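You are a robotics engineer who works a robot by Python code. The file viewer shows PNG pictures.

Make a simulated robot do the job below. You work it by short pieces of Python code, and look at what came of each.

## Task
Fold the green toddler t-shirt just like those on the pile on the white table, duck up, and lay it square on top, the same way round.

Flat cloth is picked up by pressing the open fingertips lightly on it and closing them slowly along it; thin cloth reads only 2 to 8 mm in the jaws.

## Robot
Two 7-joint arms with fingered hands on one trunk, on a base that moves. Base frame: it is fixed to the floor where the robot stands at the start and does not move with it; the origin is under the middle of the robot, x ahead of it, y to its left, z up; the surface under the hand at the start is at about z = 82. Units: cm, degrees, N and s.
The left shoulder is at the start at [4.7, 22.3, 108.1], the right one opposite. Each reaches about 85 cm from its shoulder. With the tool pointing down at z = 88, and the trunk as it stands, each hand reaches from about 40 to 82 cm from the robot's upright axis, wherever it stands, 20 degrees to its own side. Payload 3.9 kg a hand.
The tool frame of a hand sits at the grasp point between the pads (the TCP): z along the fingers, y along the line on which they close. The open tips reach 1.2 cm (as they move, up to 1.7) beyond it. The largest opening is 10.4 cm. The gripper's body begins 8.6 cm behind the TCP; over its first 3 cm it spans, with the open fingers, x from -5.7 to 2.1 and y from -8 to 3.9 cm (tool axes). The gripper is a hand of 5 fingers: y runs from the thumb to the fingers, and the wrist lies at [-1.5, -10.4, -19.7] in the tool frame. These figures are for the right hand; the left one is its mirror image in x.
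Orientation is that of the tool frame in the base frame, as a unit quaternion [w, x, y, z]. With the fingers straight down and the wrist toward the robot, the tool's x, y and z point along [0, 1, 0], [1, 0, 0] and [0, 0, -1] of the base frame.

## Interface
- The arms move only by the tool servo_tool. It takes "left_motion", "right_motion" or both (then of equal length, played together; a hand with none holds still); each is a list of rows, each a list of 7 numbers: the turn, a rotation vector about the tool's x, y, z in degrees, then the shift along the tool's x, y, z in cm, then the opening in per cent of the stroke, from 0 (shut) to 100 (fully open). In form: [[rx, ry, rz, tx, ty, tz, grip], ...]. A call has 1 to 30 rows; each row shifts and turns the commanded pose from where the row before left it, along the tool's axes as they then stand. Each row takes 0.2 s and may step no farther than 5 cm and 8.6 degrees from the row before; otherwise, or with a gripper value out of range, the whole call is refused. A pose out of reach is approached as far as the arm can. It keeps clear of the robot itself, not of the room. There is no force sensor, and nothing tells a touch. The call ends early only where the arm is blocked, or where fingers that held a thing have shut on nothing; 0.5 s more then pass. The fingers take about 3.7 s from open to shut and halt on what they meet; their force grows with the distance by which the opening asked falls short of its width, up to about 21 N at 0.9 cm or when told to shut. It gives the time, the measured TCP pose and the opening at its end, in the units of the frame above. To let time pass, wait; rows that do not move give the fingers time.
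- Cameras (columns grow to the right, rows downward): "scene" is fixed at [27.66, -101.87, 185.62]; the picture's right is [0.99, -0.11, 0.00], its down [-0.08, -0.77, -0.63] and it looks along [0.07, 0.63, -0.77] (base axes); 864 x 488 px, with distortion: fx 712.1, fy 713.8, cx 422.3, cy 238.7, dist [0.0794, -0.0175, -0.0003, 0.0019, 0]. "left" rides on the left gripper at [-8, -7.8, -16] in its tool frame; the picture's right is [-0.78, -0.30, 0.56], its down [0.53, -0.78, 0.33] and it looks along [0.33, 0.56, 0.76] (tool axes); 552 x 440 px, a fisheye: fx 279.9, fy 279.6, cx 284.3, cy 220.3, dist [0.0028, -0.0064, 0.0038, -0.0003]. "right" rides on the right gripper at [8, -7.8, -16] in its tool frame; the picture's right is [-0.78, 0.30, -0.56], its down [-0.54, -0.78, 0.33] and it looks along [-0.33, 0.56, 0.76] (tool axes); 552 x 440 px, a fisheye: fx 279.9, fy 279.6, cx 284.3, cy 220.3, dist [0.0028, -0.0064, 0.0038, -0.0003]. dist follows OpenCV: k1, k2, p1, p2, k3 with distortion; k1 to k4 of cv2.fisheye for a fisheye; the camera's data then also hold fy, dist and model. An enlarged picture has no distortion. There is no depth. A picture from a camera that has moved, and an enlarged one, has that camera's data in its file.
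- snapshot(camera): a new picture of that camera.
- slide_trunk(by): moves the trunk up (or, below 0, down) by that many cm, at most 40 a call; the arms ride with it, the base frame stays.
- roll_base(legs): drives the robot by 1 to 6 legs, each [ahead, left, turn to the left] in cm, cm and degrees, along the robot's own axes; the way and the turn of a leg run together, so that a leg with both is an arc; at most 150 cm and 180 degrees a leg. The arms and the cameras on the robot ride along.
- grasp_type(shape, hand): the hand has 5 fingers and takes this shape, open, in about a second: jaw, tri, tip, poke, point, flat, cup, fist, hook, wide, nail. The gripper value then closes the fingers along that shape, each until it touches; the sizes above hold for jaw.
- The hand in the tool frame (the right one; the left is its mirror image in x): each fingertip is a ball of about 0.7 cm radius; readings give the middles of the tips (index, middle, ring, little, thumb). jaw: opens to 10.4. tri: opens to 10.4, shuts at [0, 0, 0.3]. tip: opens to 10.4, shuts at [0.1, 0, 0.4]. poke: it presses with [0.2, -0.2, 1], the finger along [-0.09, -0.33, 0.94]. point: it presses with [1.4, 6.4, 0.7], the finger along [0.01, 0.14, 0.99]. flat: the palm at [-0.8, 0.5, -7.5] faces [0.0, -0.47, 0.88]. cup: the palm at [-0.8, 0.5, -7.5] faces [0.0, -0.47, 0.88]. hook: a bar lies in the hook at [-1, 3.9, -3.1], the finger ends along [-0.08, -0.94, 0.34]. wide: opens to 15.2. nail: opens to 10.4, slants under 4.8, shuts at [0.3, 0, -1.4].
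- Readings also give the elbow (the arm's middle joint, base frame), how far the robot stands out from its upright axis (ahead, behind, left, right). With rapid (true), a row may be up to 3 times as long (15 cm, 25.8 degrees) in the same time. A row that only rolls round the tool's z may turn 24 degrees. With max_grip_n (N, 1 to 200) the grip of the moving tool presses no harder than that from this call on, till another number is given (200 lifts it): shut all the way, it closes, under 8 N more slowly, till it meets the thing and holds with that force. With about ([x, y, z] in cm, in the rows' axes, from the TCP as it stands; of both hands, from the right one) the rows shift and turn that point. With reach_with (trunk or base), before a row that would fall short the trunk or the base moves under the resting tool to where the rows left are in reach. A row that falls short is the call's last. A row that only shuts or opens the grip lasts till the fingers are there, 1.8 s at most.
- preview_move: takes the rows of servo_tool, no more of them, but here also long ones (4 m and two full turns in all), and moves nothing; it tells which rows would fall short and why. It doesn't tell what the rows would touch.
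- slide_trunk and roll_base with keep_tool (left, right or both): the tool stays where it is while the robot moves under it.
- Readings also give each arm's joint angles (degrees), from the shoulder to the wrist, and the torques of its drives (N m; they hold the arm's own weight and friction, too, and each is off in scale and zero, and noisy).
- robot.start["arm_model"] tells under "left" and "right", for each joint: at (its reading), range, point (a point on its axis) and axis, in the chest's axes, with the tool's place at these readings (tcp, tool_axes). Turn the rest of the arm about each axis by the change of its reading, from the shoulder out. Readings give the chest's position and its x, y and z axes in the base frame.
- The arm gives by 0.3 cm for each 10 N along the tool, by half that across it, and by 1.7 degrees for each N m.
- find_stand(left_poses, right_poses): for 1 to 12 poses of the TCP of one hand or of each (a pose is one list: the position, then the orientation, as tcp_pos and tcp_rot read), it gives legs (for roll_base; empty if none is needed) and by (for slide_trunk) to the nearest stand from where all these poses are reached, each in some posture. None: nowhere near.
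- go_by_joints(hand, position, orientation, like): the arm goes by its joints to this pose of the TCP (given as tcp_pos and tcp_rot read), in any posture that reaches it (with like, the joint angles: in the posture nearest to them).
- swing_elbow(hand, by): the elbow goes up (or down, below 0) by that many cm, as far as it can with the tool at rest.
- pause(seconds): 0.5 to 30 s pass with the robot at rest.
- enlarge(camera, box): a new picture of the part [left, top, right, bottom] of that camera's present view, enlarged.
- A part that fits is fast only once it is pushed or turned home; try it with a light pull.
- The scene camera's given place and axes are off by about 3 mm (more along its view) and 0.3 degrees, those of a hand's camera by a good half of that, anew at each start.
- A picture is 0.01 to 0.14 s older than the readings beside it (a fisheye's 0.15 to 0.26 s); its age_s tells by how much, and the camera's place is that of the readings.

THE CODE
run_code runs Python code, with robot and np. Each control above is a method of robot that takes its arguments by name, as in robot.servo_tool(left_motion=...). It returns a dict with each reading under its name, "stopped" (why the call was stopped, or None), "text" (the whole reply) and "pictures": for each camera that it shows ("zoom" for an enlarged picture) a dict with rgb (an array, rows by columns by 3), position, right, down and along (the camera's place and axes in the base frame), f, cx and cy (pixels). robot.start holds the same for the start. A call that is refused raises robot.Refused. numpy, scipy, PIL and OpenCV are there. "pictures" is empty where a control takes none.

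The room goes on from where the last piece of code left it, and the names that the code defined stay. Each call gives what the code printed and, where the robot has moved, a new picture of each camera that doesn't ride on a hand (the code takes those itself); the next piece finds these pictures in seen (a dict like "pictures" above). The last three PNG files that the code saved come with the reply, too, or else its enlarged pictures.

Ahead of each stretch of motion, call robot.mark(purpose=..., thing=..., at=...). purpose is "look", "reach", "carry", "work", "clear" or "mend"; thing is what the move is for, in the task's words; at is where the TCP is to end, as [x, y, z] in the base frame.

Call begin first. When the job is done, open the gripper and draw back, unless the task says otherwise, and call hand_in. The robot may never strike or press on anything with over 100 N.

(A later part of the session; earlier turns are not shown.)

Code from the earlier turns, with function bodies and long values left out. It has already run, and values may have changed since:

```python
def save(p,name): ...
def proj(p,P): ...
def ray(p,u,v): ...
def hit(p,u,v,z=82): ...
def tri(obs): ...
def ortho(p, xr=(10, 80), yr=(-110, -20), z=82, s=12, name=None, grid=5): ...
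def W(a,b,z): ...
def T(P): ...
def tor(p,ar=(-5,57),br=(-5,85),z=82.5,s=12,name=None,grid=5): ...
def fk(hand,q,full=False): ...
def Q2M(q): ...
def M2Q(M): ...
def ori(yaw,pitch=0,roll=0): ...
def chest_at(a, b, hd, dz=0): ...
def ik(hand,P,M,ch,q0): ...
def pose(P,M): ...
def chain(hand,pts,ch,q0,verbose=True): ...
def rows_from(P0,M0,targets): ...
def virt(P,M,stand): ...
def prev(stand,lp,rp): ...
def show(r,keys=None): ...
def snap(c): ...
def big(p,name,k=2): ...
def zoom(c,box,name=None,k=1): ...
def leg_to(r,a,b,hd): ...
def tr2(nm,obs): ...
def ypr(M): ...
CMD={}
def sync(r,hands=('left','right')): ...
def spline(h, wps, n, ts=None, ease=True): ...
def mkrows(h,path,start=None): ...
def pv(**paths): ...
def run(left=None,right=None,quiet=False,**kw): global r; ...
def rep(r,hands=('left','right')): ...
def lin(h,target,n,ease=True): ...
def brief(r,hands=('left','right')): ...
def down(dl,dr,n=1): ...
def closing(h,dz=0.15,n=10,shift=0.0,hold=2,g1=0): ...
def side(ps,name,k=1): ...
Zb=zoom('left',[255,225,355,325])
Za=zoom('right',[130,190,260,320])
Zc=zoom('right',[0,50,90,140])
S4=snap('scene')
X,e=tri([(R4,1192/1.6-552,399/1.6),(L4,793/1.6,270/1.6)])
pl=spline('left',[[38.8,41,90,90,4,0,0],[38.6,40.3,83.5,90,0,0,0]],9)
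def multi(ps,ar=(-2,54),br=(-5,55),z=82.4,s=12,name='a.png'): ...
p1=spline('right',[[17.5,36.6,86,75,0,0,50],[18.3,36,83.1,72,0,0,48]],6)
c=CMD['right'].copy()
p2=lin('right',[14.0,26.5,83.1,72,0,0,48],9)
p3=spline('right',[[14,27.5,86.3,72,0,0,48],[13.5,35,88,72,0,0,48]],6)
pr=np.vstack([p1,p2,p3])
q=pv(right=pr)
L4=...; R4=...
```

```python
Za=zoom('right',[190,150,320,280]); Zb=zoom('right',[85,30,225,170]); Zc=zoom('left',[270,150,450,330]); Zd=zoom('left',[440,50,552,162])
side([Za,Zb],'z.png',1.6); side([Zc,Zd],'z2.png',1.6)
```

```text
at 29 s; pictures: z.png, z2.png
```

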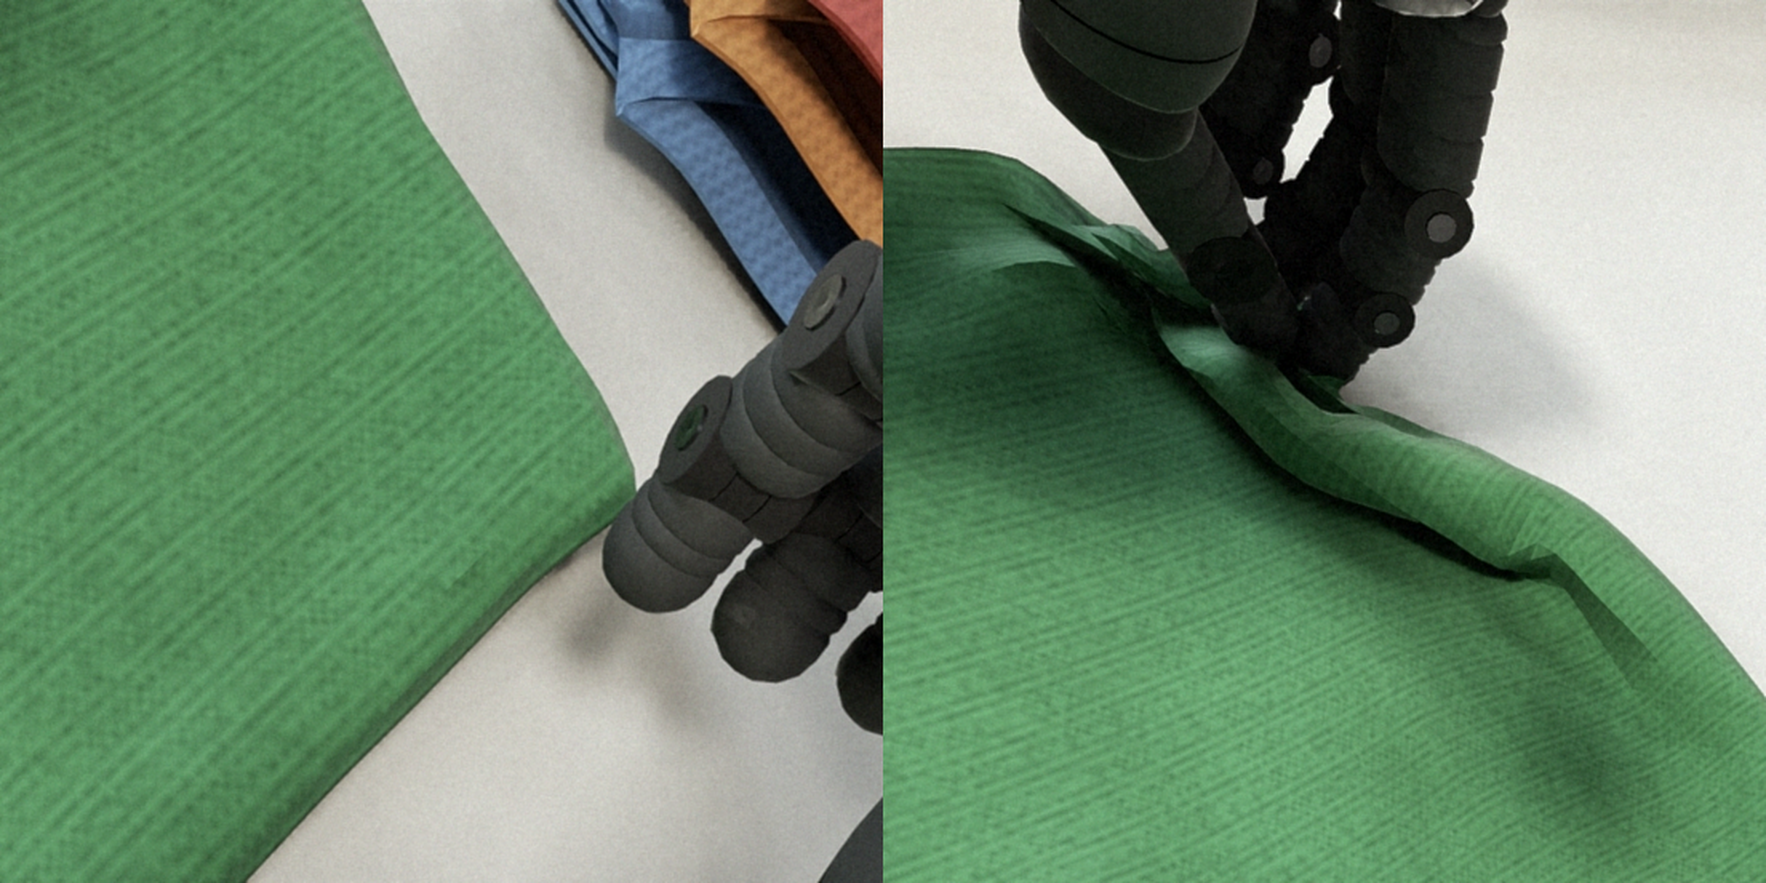

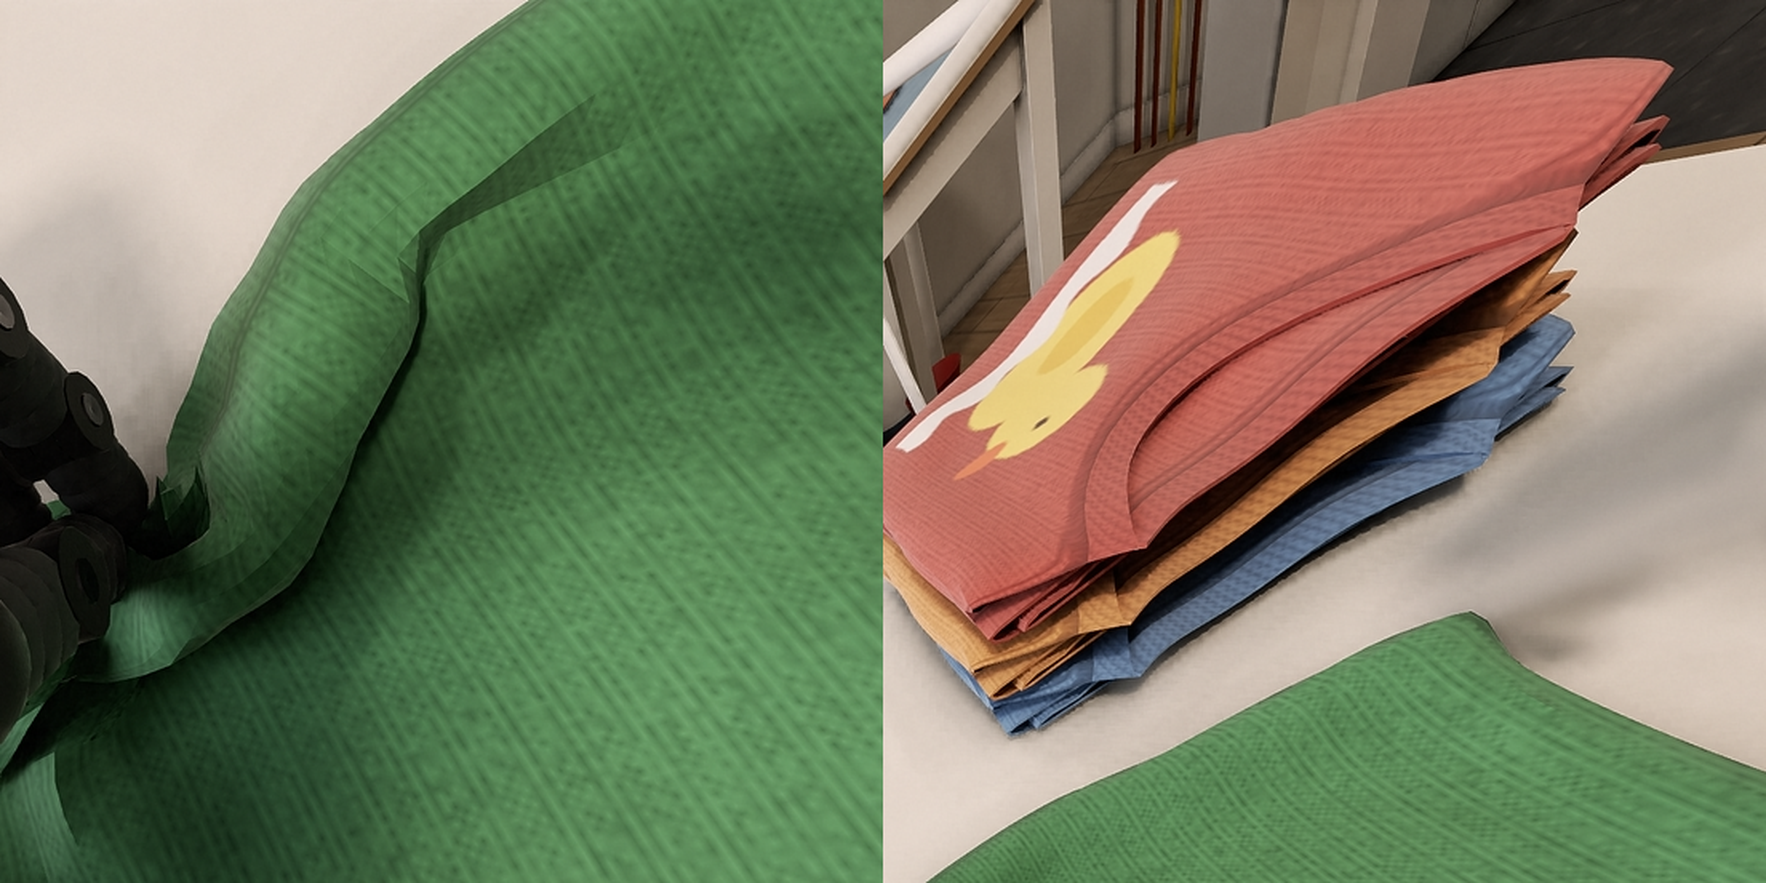

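```python
X,e=tri([(Za,636/1.6,495/1.6),(Zd,1474/1.6-552,612/1.6)]); print(T(X),e)
from scipy.ndimage import uniform_filter, gaussian_filter
import matplotlib; matplotlib.use('Agg'); import matplotlib.pyplot as plt
def sweep(pa,pb,ar,br,zs,s=20,win=31):
    best=None;sc=[]
    for z in zs:
        ims=[]
        for p in (pa,pb):
            g=np.array(tor(p,ar=ar,br=br,z=z,s=s,grid=0)).astype(float)[...,1]
            g=gaussian_filter(g,0.8)-gaussian_filter(g,4); ims.append(g)
        a,b=ims
        n=uniform_filter(a*b,win)/np.sqrt(uniform_filter(a*a,win)*uniform_filter(b*b,win)+1e-3); sc.append(n)
    sc=np.array(sc); return np.array(zs)[sc.argmax(0)],sc.max(0)
Ze=zoom('right',[120,110,320,310]); Zf=zoom('left',[392,70,552,230])
try:
    H,C=sweep(Ze,Zf,(10,32),(28,48),np.arange(81.4,86,0.1))
    plt.figure(figsize=(9,8)); plt.imshow(np.where(C>0.35,H,np.nan),extent=[10,32,48,28],cmap='turbo'); plt.colorbar(); plt.savefig('hm.png'); plt.close()
except Exception as ex: print(ex)
side([tor(Ze,ar=(8,32),br=(26,48),z=83,s=30),tor(Zf,ar=(8,32),br=(26,48),z=83,s=30)],'a.png')
```

```text
[14.9 41.6 83.4] [0.17137680789076956, 0.17137680789076343]
Traceback (most recent call last):
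  File "code23", line 4, in <module>
    import matplotlib; matplotlib.use('Agg'); import matplotlib.pyplot as plt
    ^^^^^^^^^^^^^^^^^
ModuleNotFoundError: No module named 'matplotlib'
at 29 s; pictures: none, as the robot has not moved
```

```python
def sweep(pa,pb,ar,br,zs,s=20,win=31):
    sc=[]
    for z in zs:
        ims=[]
        for p in (pa,pb):
            g=np.array(tor(p,ar=ar,br=br,z=z,s=s,grid=0)).astype(float)[...,1]
            g=gaussian_filter(g,0.8)-gaussian_filter(g,4); ims.append(np.clip(g,-8,8))
        a,b=ims
        n=uniform_filter(a*b,win)/np.sqrt(np.maximum(uniform_filter(a*a,win)*uniform_filter(b*b,win),0)+1e-3); sc.append(n)
    sc=np.array(sc); return np.array(zs)[sc.argmax(0)],sc.max(0)
Ze=zoom('right',[160,150,320,310]); Zf=zoom('left',[422,70,552,200])
H,C=sweep(Ze,Zf,(12,28),(30,46),np.arange(81.0,86,0.1))
print('a',np.arange(12,28,1.))
for j in range(0,H.shape[0],20): print(30+j/20,' '.join('%4.1f'%H[j,i] if C[j,i]>0.35 else '  . ' for i in range(0,H.shape[1],20)))
side([tor(Ze,ar=(8,32),br=(26,48),z=83,s=30),tor(Zf,ar=(8,32),br=(26,48),z=83,s=30)],'a.png')
```

```text
a [12. 13. 14. 15. 16. 17. 18. 19. 20. 21. 22. 23. 24. 25. 26. 27.]
30.0   .    .    .    .    .    .    .    .    .    .    .    .    .    .    .    . 
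31.0   .    .    .    .    .    .    .    .    .    .    .    .    .    .    .    . 
32.0   .    .    .    .    .    .    .    .    .    .    .    .  83.8   .    .    . 
33.0   .    .    .    .    .    .    .    .    .    .    .    .  83.6 83.3 85.3   . 
34.0   .    .    .    .    .    .    .    .    .    .    .    .  83.5 82.6 82.0 84.5
35.0   .    .    .    .    .    .    .    .    .    .    .  83.1 82.8 82.0 81.2 81.0
36.0   .    .    .    .    .    .    .    .    .    .  81.9 84.1 81.1 81.1 81.0 81.0
37.0   .    .    .    .    .    .    .    .    .  81.9 83.4 83.1 81.0 81.9 81.5   . 
38.0   .    .    .    .    .    .    .    .  81.5 81.9 81.9 83.1 83.1 83.1   .    . 
39.0   .    .    .    .    .    .    .    .  81.1 81.1 83.1 83.1 83.1 81.0 81.5   . 
40.0   .    .    .    .    .    .    .    .    .    .  81.1 81.1   .  81.0 81.0   . 
41.0   .    .    .    .    .    .    .    .  85.9 85.9   .    .    .  81.1   .    . 
42.0   .    .    .    .    .    .    .    .  85.8 85.9   .    .    .    .    .    . 
43.0   .    .    .    .    .    .    .  84.6 84.8 85.1   .    .    .    .    .    . 
44.0   .    .    .    .    .    .  85.0 84.8 85.4   .    .    .    .    .    .    . 
45.0   .    .  81.7   .    .  84.1 84.1 84.0 84.1   .    .    .    .    .    .    .
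at 29 s; pictures: a.png
```

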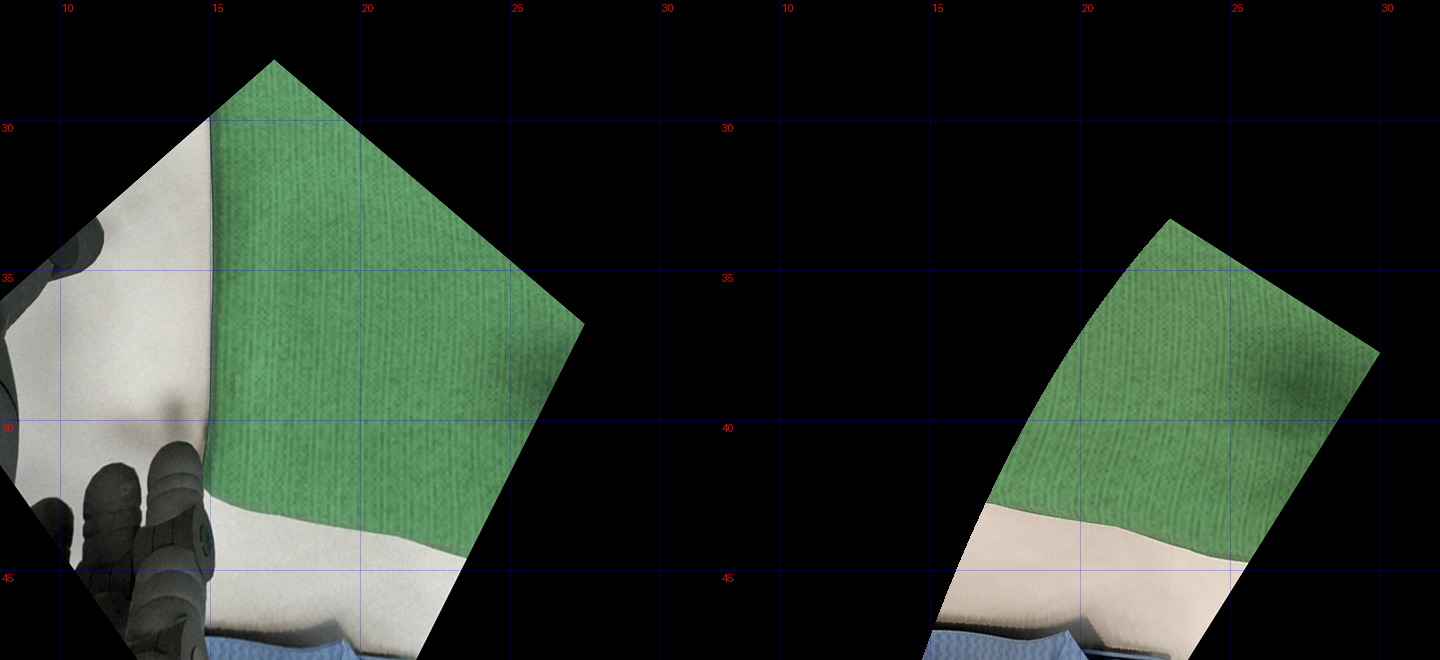

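```python
robot.mark(purpose='mend',thing='hem of the green t-shirt',at=[float(x) for x in W(17.2,40.5,83.1)])
p1=spline('right',[[16.6,40,85.8,80,0,0,53],[17.1,40.55,82.95,81,0,0,53]],7)
c=CMD['right'].copy(); CMD['right']=p1[-1]
p2=closing('right',dz=0.1,n=16,hold=3); CMD['right']=c
pr=np.vstack([p1,p2])
q=pv(right=pr)
if 'every row' in q['text']:
    run(None,pr)
    Za=zoom('right',[220,210,350,340]); Zb=zoom('left',[440,40,552,152]); side([Zb,Za],'z.png',1.5)
```

```text
every row is in reach

right t 34.5 at [17.31, 40.48, 83.17, 80.95, 0.33, 0.15] err [0.21, -0.07, 0.32, -0.05, 0.33, 0.15] gap 0.93
   q [84.9, 5.4, -67.9, 41.2, -129.3, 59.5, -153.8] tau [16.82, -0.92, 4.35, 2.84, -0.34, -0.47, 0.01]
   tips [[0.73, 1.38, 0.37], [-1.16, 1.17, 0.38], [-2.75, 0.78, 0.01], [-4.18, 0.92, -1.22], [0.21, -0.24, -0.02]]
at 35 s; pictures: scene, z.png
```

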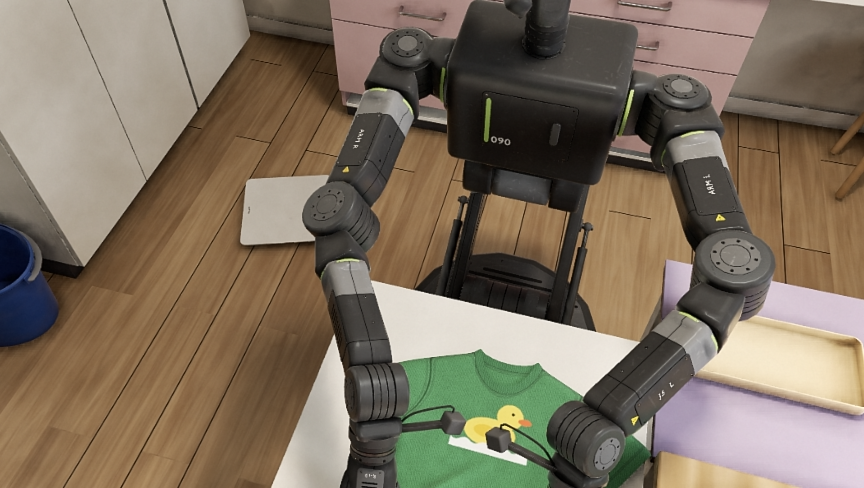

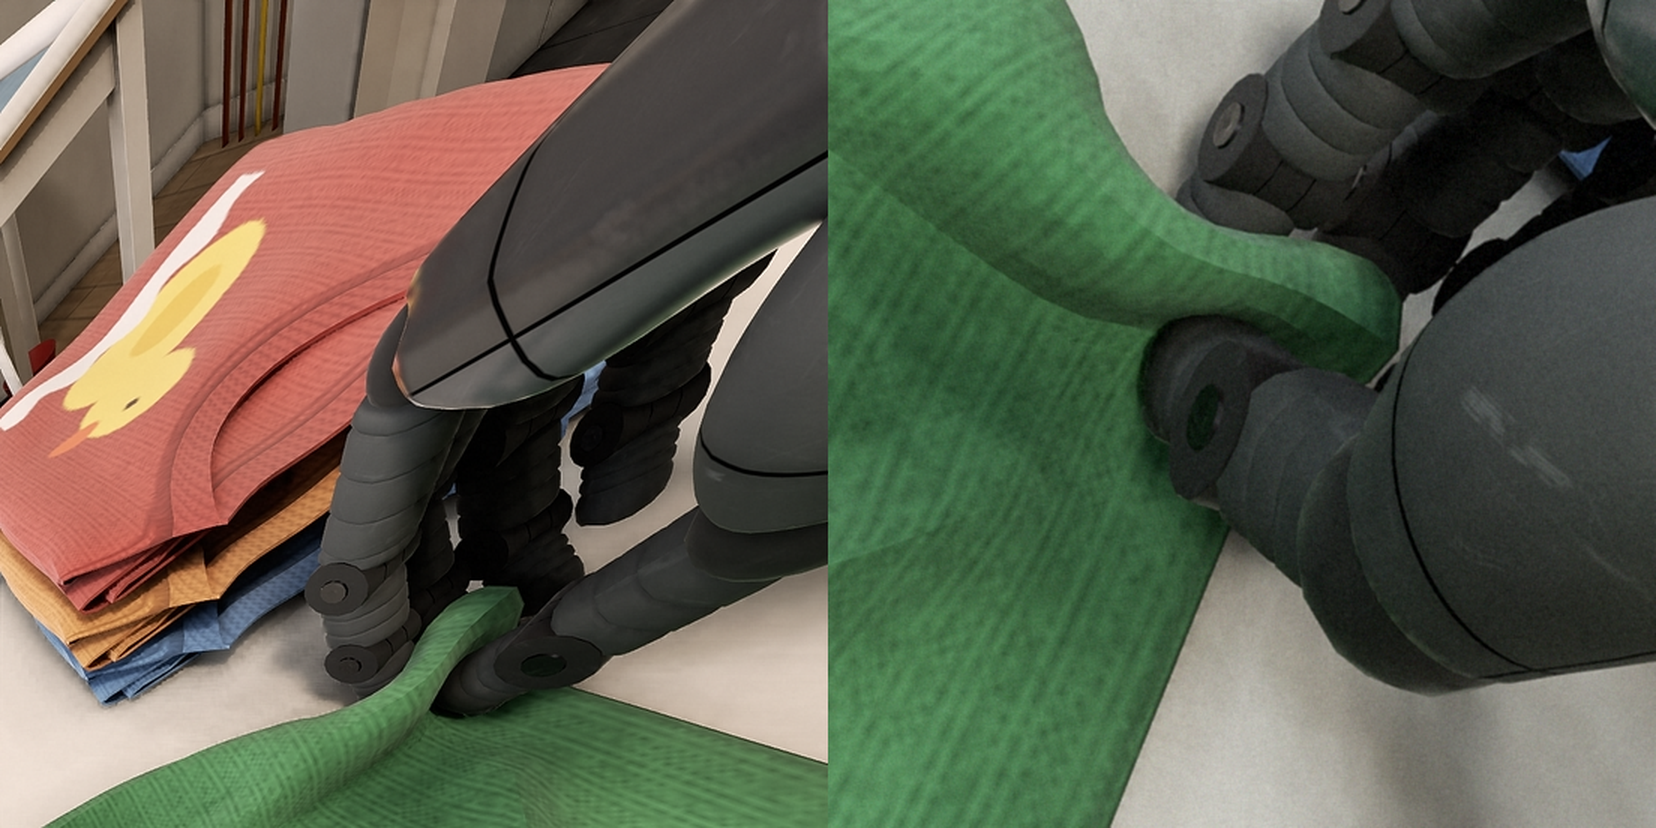

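```python
robot.mark(purpose='work',thing='green t-shirt (turn it face down)',at=[float(x) for x in W(13,6,84)])
pl=spline('left',[[38.3,40.5,90,90,3,0,0],[38.0,40,105,90,10,0,0]],13,ts=[.4,1]); pr=spline('right',[[14.2,40.3,88,86,3,0,0],[13.0,40,102,90,10,0,0]],13,ts=[.4,1])
run(pl,pr)
R4=snap('right'); L4=snap('left'); side([L4,R4],'h.png',1.6)
```

```text
left t 37.6 at [38.11, 39.87, 105.11, 90.09, 10.02, 0.12] err [0.11, -0.13, 0.11, 0.09, 0.02, 0.12] gap 0.0
   q [116.5, 23.4, -97.4, 61.5, 73.8, -62.6, 44.6] tau [19.59, -0.53, 5.77, -2.11, -0.61, 0.7, 0.01]
   tips [[-0.7, 0.59, 0.33], [1.14, 0.67, 0.33], [2.83, 0.13, -0.01], [4.21, 0.31, -1.18], [0.14, 0.18, -0.09]]
right t 37.6 at [13.17, 39.82, 102.31, 89.85, 10.1, 0.24] err [0.17, -0.18, 0.31, -0.15, 0.1, 0.24] gap 0.78
   q [97.1, 14.3, -62.8, 59.2, -134.3, 75.5, -141.8] tau [16.84, -0.53, 5.71, 1.73, -0.66, -0.51, 0.0]
   tips [[0.47, 1.33, 0.37], [-1.16, 1.17, 0.38], [-2.82, 0.69, 0.0], [-4.23, 0.76, -1.12], [0.19, -0.29, -0.07]]
at 38 s; pictures: scene, h.png
```

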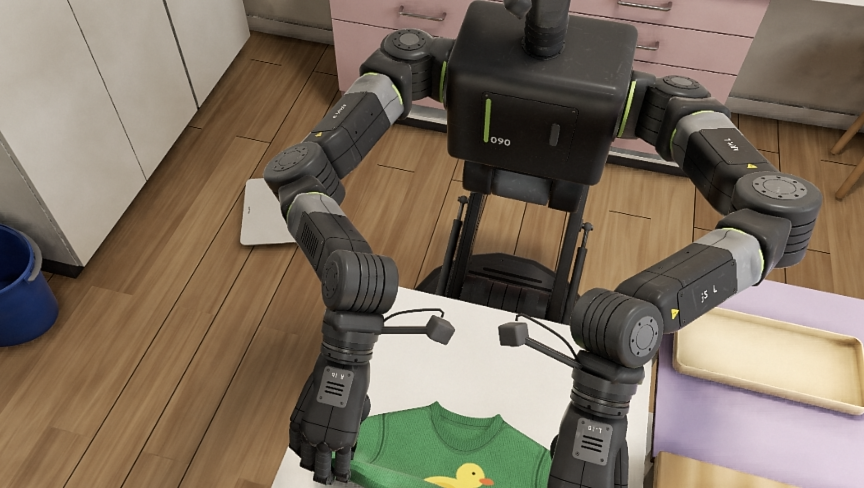

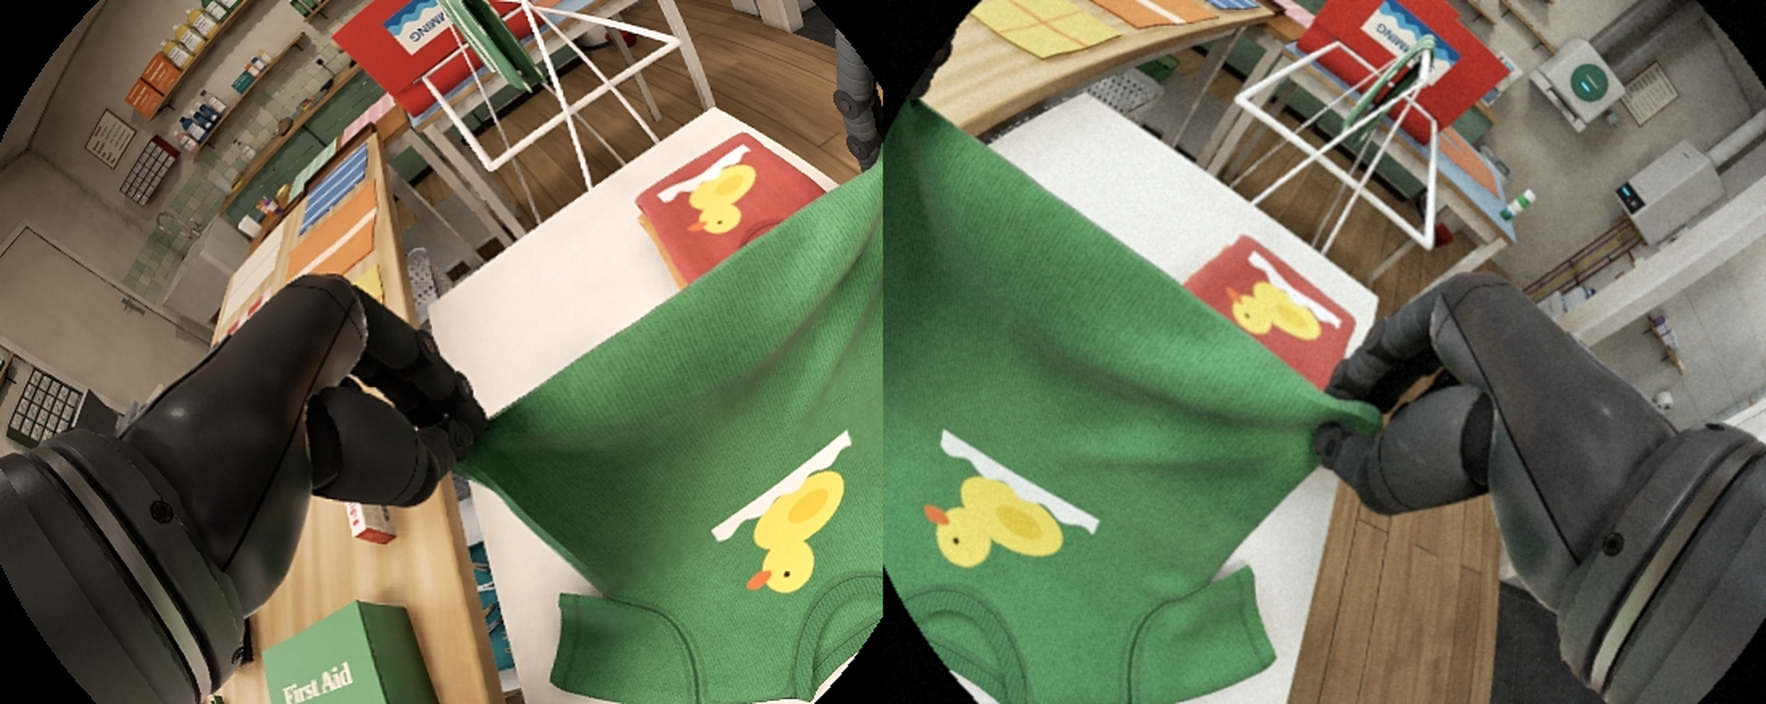

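```python
Zb=zoom('left',[255,225,345,315]); Za=zoom('right',[0,30,70,100]); side([Zb,Za],'z.png',1.5)
```

```text
at 38 s; pictures: z.png
```

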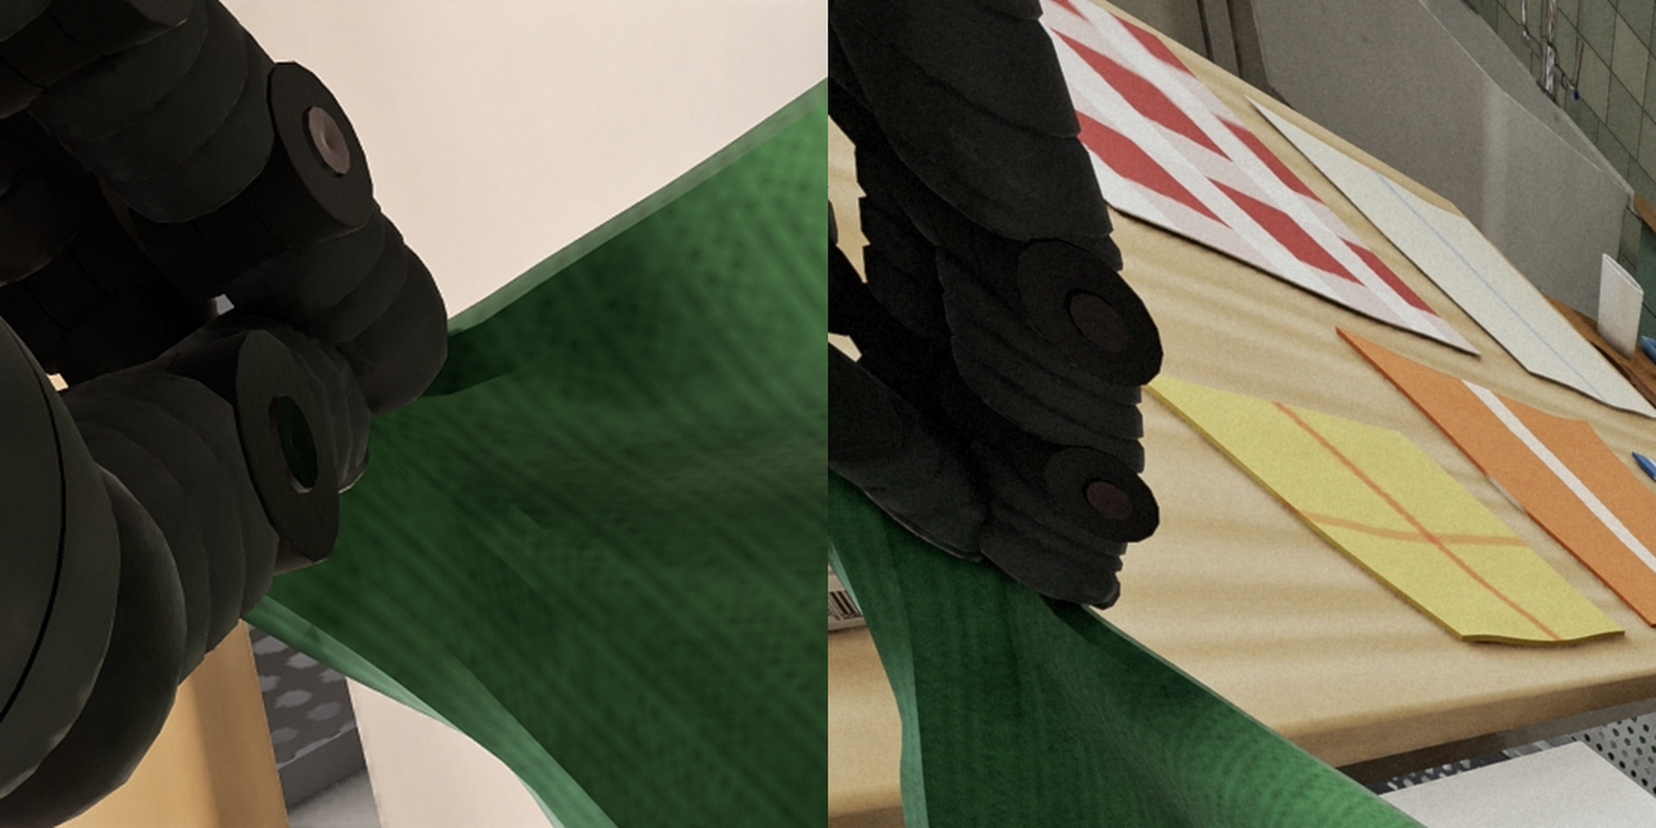

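```python
pl=spline('left',[[37.4,40.3,108,90,12,0,0],[37.3,43.5,125,90,25,0,0]],16,ts=[.2,1]); pr=spline('right',[[13.9,40.3,104.6,90,12,0,0],[13.9,43.5,121.3,90,25,0,0]],16,ts=[.2,1])
q=pv(left=pl,right=pr)
if 'every row' in q['text']:
    run(pl,pr)
    R4=snap('right'); L4=snap('left'); side([L4,R4],'h.png',1.6)
```

```text
every row is in reach

left t 42.7 at [37.44, 43.42, 125.08, 90.01, 24.81, -0.08] err [0.14, -0.08, 0.08, 0.01, -0.19, -0.08] gap 0.0
   q [127.3, 8.5, -90.5, 29.9, 76.7, -60.6, 25.9] tau [19.32, 1.09, 3.17, -1.12, -0.42, 1.06, 0.02]
   tips [[-0.61, 0.51, 0.31], [1.14, 0.67, 0.33], [2.83, 0.13, -0.01], [4.21, 0.31, -1.18], [0.14, 0.18, -0.09]]
right t 42.7 at [14.06, 43.3, 121.63, 90.11, 25.2, -0.22] err [0.16, -0.2, 0.33, 0.11, 0.2, -0.22] gap 0.75
   q [116.9, 3.8, -64.5, 34.8, -131.3, 66.1, -150.7] tau [16.04, 0.49, 3.34, 1.99, -0.67, -0.62, 0.05]
   tips [[0.6, 1.38, 0.31], [-1.16, 1.17, 0.38], [-2.82, 0.69, 0.0], [-4.23, 0.76, -1.12], [0.2, -0.23, -0.03]]
at 43 s; pictures: scene, h.png
```

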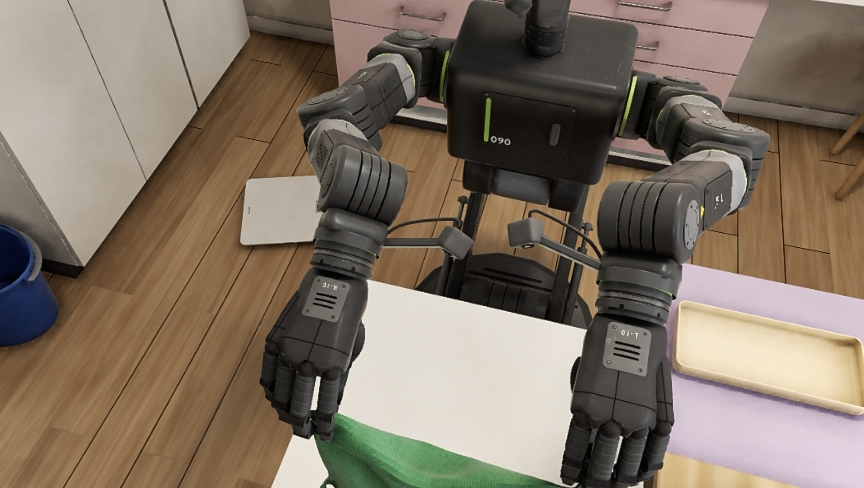

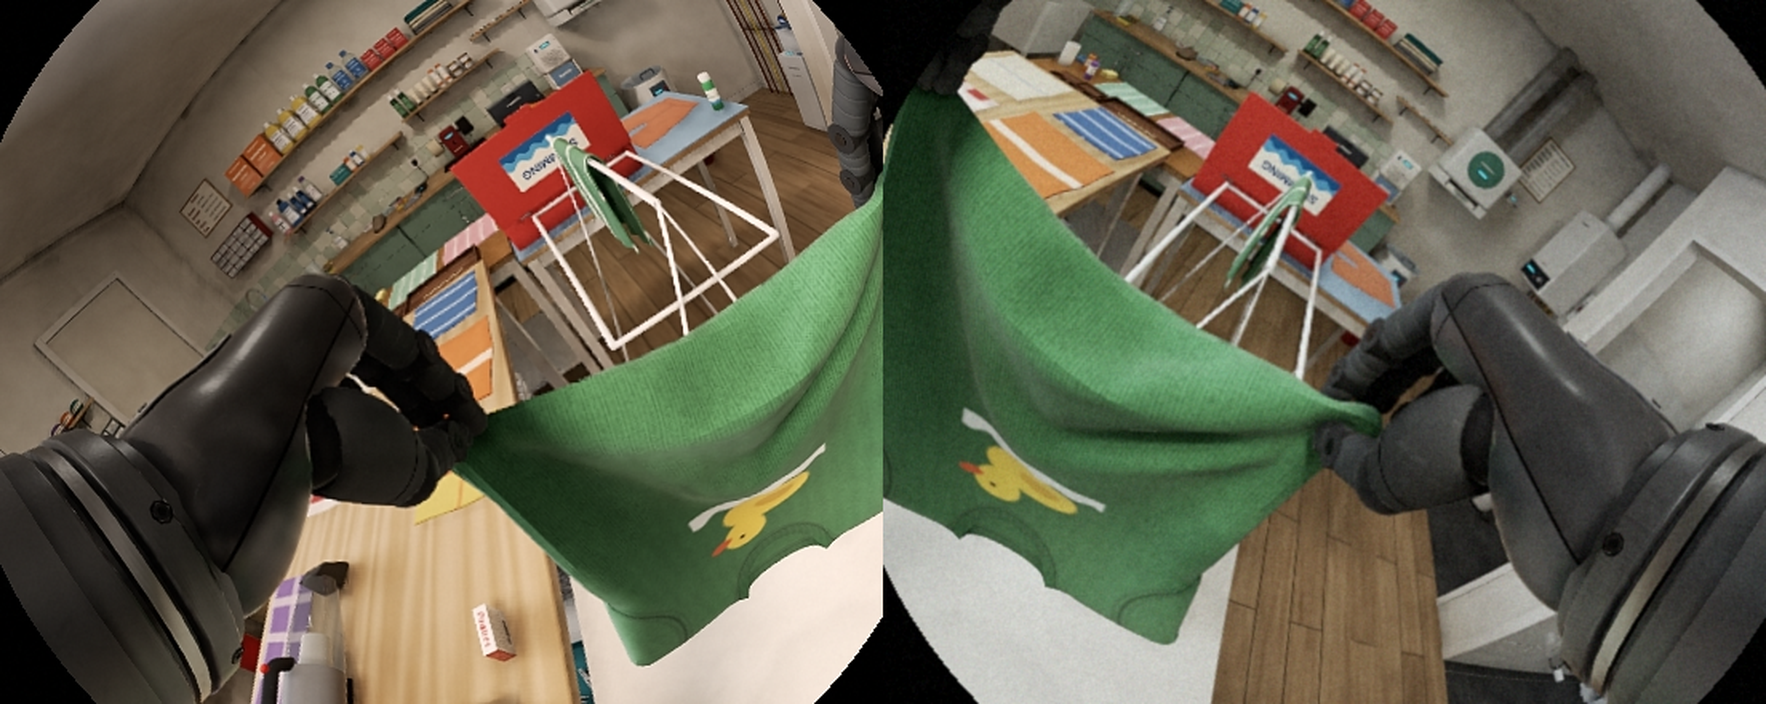

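```python
Zb=zoom('left',[360,290,552,440]); Za=zoom('right',[20,270,220,440]); side([Zb,Za],'z.png',1.6)
def t16(nm,l,rr):
    X,e=tri([(L4,l[0]/1.6,l[1]/1.6),(R4,rr[0]/1.6-552,rr[1]/1.6)]); print(nm,T(X),np.round(e,2))
t16('collar hi',(749,598),(959,539)); t16('collar lo',(827,547),(1046,587)); t16('beak',(714,556),(960,465))
```

```text
collar hi [30.9 42.6 85. ] [0. 0.]
collar lo [20.8 43.3 84.3] [0. 0.]
beak [32.  45.  96.2] [0. 0.]
at 44 s; pictures: z.png
```

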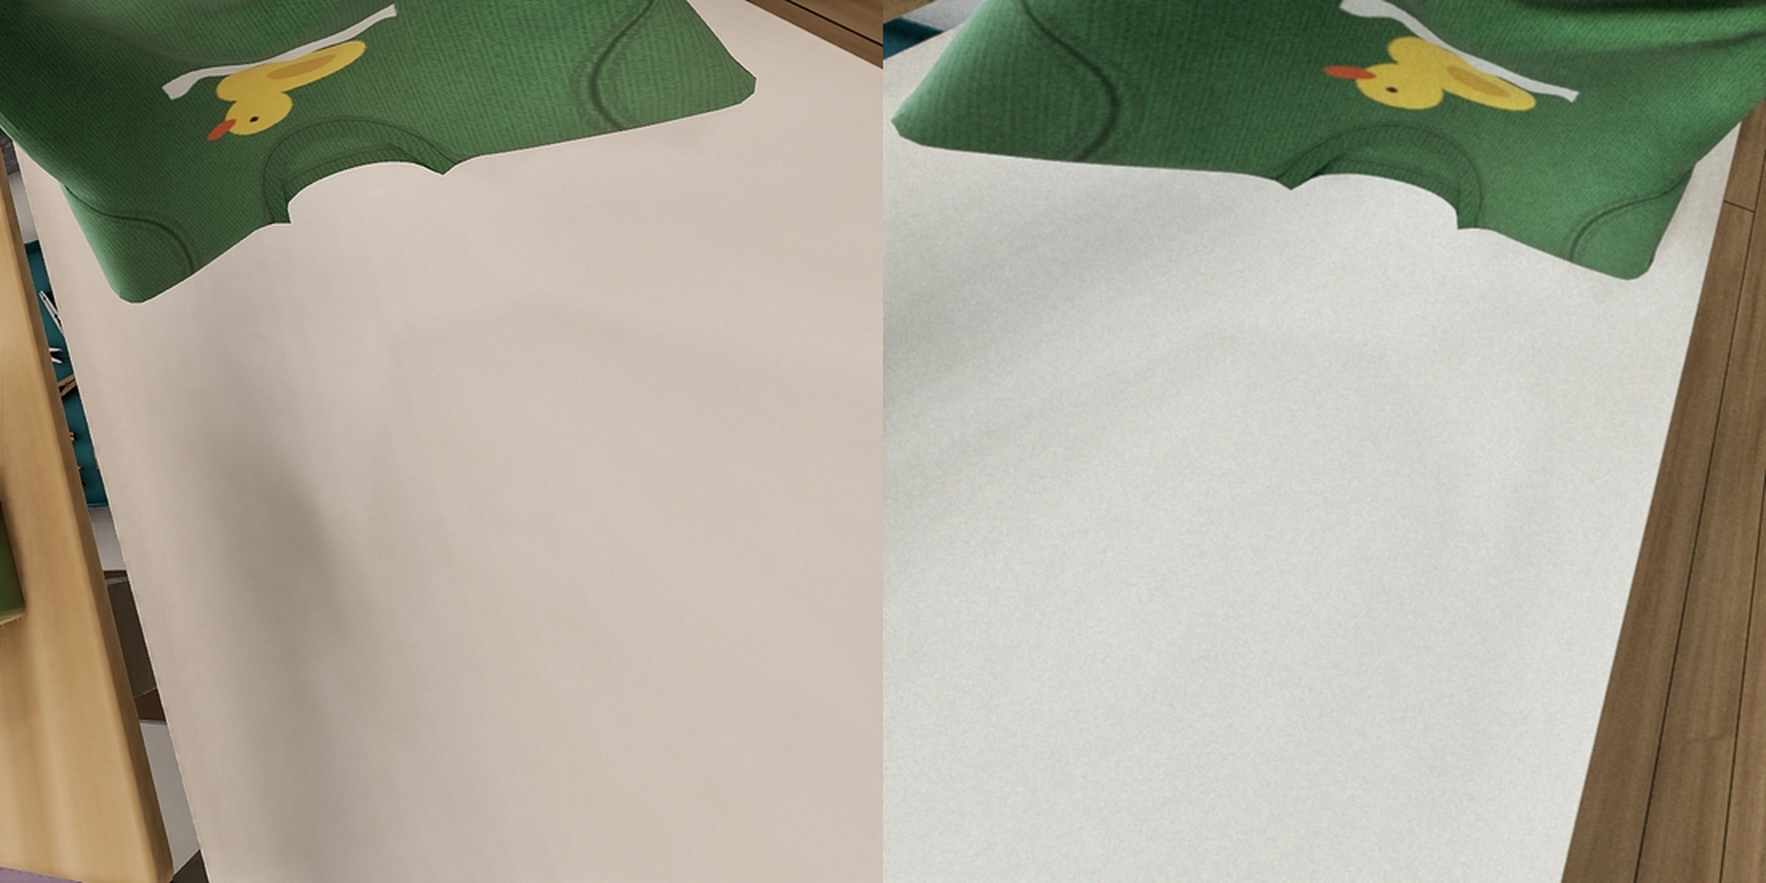

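```python
wl=[[37.3,45.3,123.8,90,25,0,0],[37.3,43,122,90,24,0,0],[37.3,38.3,120.2,90,22,0,0],[37.3,31.3,115.2,90,18,0,0],[37.3,22.3,108,92,12,0,0],[37.5,10.5,95.2,96,4,0,0],[37.8,4.5,87,98,0,0,0],[38,3.2,85,98,0,0,0]]
wr=[[13.9,45.3,120.1,90,25,0,0],[13.9,43,118.3,90,24,0,0],[13.9,38.4,116.5,90,22,0,0],[13.9,31.5,111.5,90,18,0,0],[13.9,22.9,104.4,90,12,0,0],[13.8,12,92.2,90,6,0,0],[13.7,7.5,86,90,2,0,0],[13.6,6.6,85,90,0,0,0]]
ts=[.07,.14,.23,.35,.5,.75,.93,1]
pl=spline('left',wl,30,ts=ts); pr=spline('right',wr,30,ts=ts)
q=pv(left=pl,right=pr)
if 'every row' in q['text']:
    run(pl,pr)
    R4=snap('right'); L4=snap('left'); side([L4,R4],'h.png',1.6)
    multi([R4,L4,snap('scene')],br=(-5,55),s=11)
```

```text
left hand would fall short: row 26, 27, 28, 30 (row 26: joint 4 at its end (1 is at the shoulder); short by 0.8 cm and 0.0 degrees; the last pose is in reach with the trunk moved by 5.0 cm; with reach_with the robot looks for a place from which the rows are in reach)
at 44 s; pictures: scene
```

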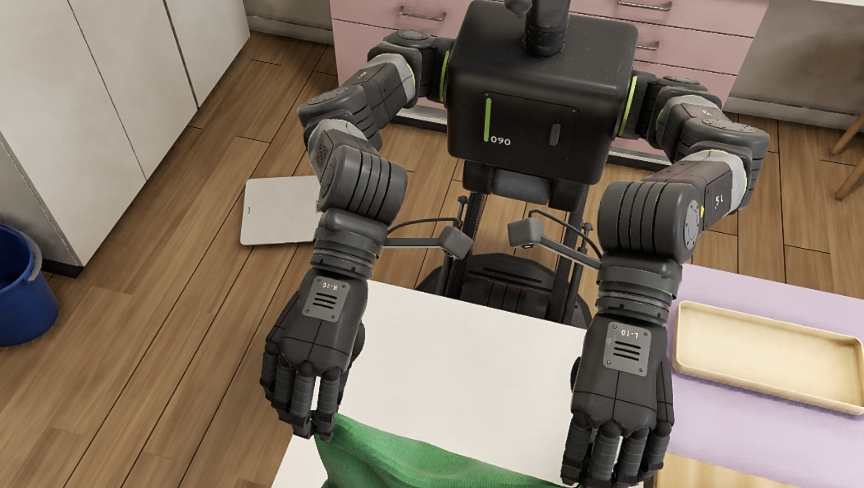

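```python
wl=[[37.3,45.3,123.8,90,25,0,0],[37.3,43,122,90,24,0,0],[37.3,38.3,120.2,90,22,0,0],[37.3,31.3,115.2,90,18,0,0],[37.3,22.3,108,90,10,0,0],[37.5,10.5,95.2,90,-3,0,0],[37.8,4.5,87,90,-9,0,0],[38,3.2,85,90,-10,0,0]]
wr=[[13.9,45.3,120.1,90,25,0,0],[13.9,43,118.3,90,24,0,0],[13.9,38.4,116.5,90,22,0,0],[13.9,31.5,111.5,90,18,0,0],[13.9,22.9,104.4,90,10,0,0],[13.8,12,92.2,90,0,0,0],[13.7,7.5,86,90,-3,0,0],[13.6,6.6,85,90,-3,0,0]]
pl=spline('left',wl,30,ts=ts); pr=spline('right',wr,30,ts=ts)
q=pv(left=pl,right=pr)
if 'every row' in q['text']:
    run(pl,pr)
    R4=snap('right'); L4=snap('left'); side([L4,R4],'h.png',1.6)
    multi([R4,L4,snap('scene')],br=(-5,55),s=11)
```

```text
every row is in reach

left t 50.6 at [38.11, 3.02, 85.19, 89.99, -10.22, -0.27] err [0.11, -0.18, 0.19, -0.01, -0.22, -0.27] gap 0.0
   q [114.1, 48.4, -110.9, 141.0, 62.9, -78.3, 97.9] tau [10.48, -1.12, 5.22, -0.5, -0.53, 0.02, 0.0]
   tips [[-0.61, 0.51, 0.31], [1.14, 0.67, 0.33], [2.83, 0.13, -0.01], [4.21, 0.31, -1.18], [0.14, 0.18, -0.09]]
right t 50.6 at [13.69, 6.48, 85.21, 89.99, -2.79, -0.05] err [0.09, -0.12, 0.21, -0.01, 0.21, -0.05] gap 0.64
   q [78.6, 38.2, -75.7, 135.2, -134.1, 101.7, -94.4] tau [10.66, -0.05, 6.09, 0.81, -0.82, -0.04, -0.02]
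   tips [[0.53, 1.28, 0.38], [-1.1, 1.24, 0.38], [-2.84, 0.56, 0.03], [-4.23, 0.76, -1.12], [0.28, -0.3, 0.05]]
at 51 s; pictures: scene, h.png, a.png
```

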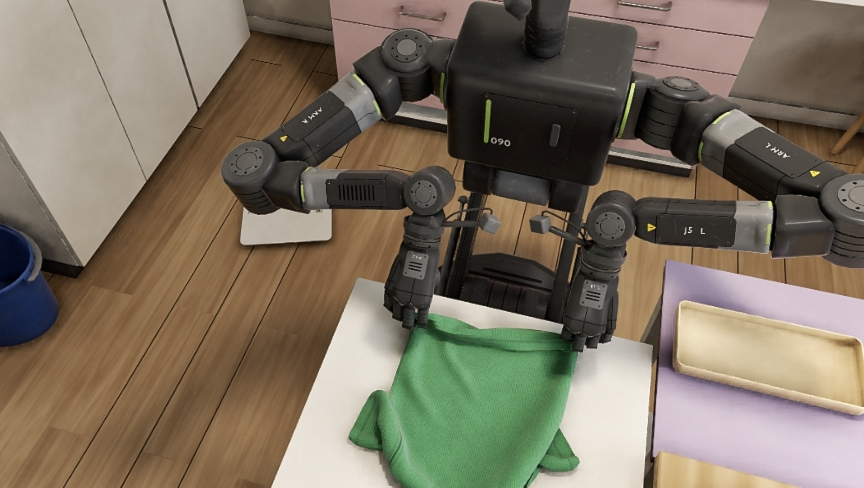

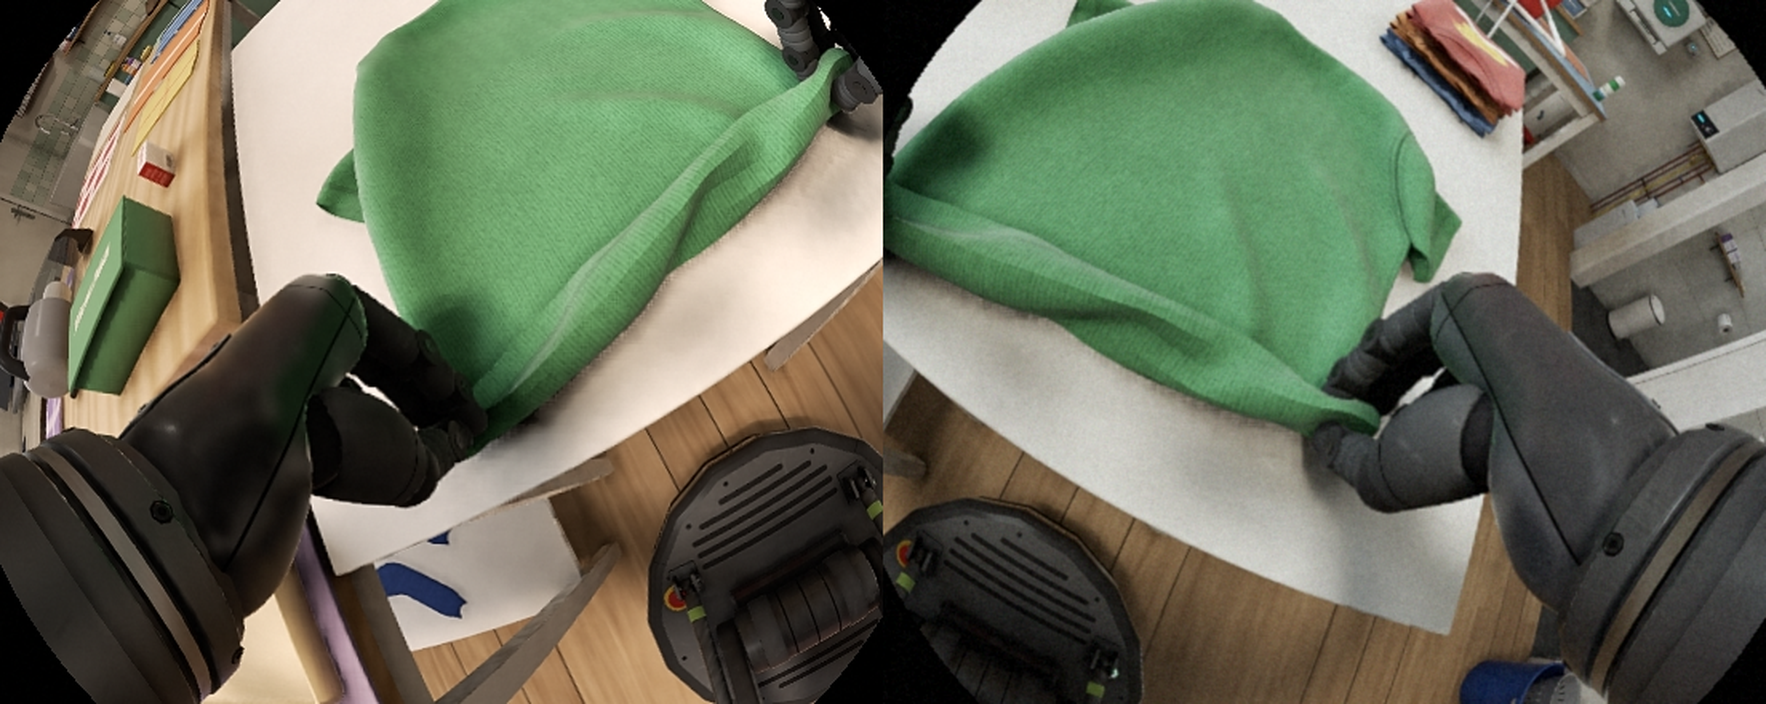

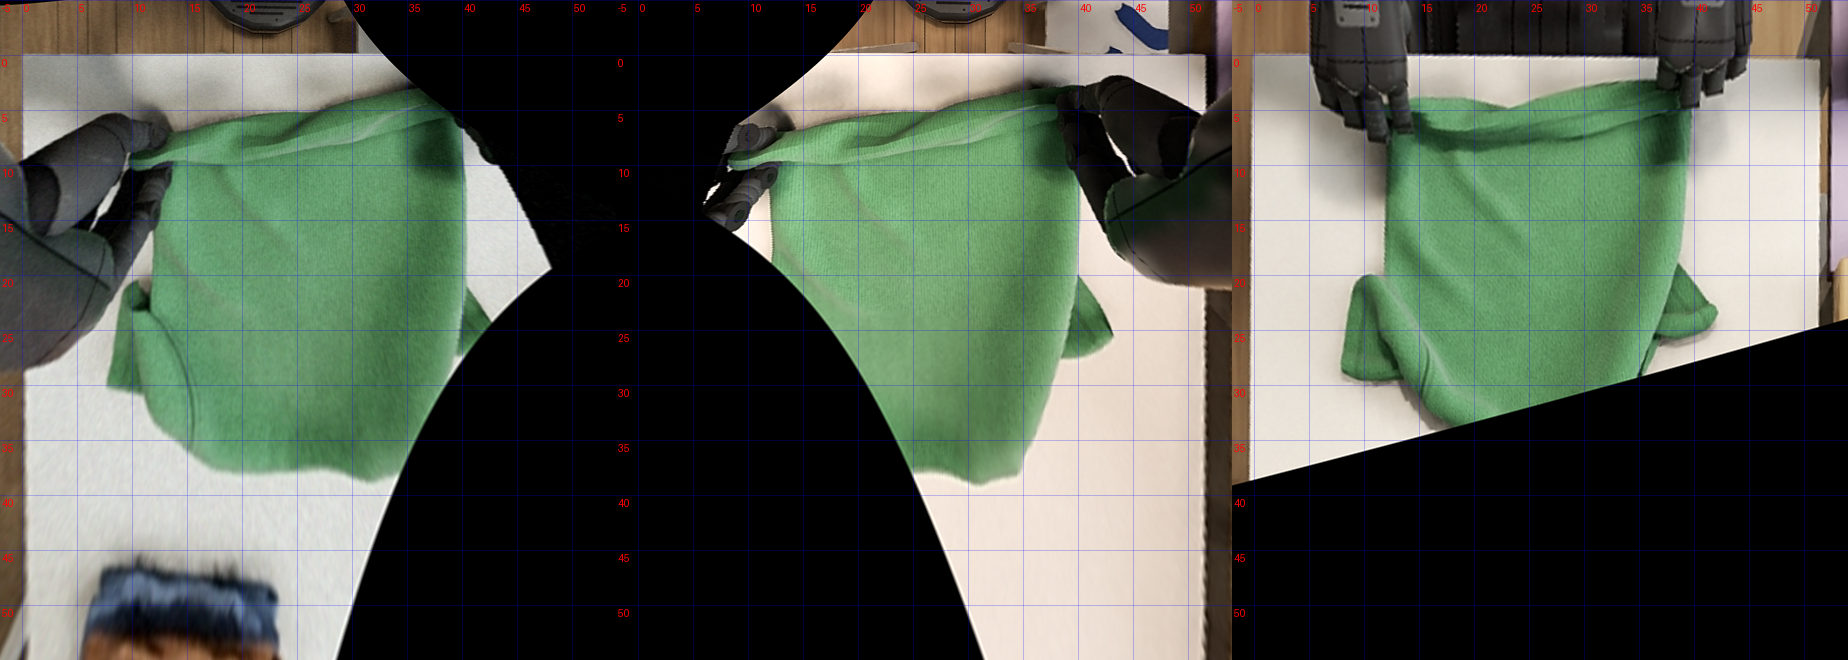

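```python
Zs=zoom('scene',[335,290,615,488],'z.png',2)
Za=zoom('right',[180,0,380,190]); Zb=zoom('left',[190,0,370,160]); side([Zb,Za],'z2.png',1.6)
```

```text
at 51 s; pictures: z.png, z2.png
```

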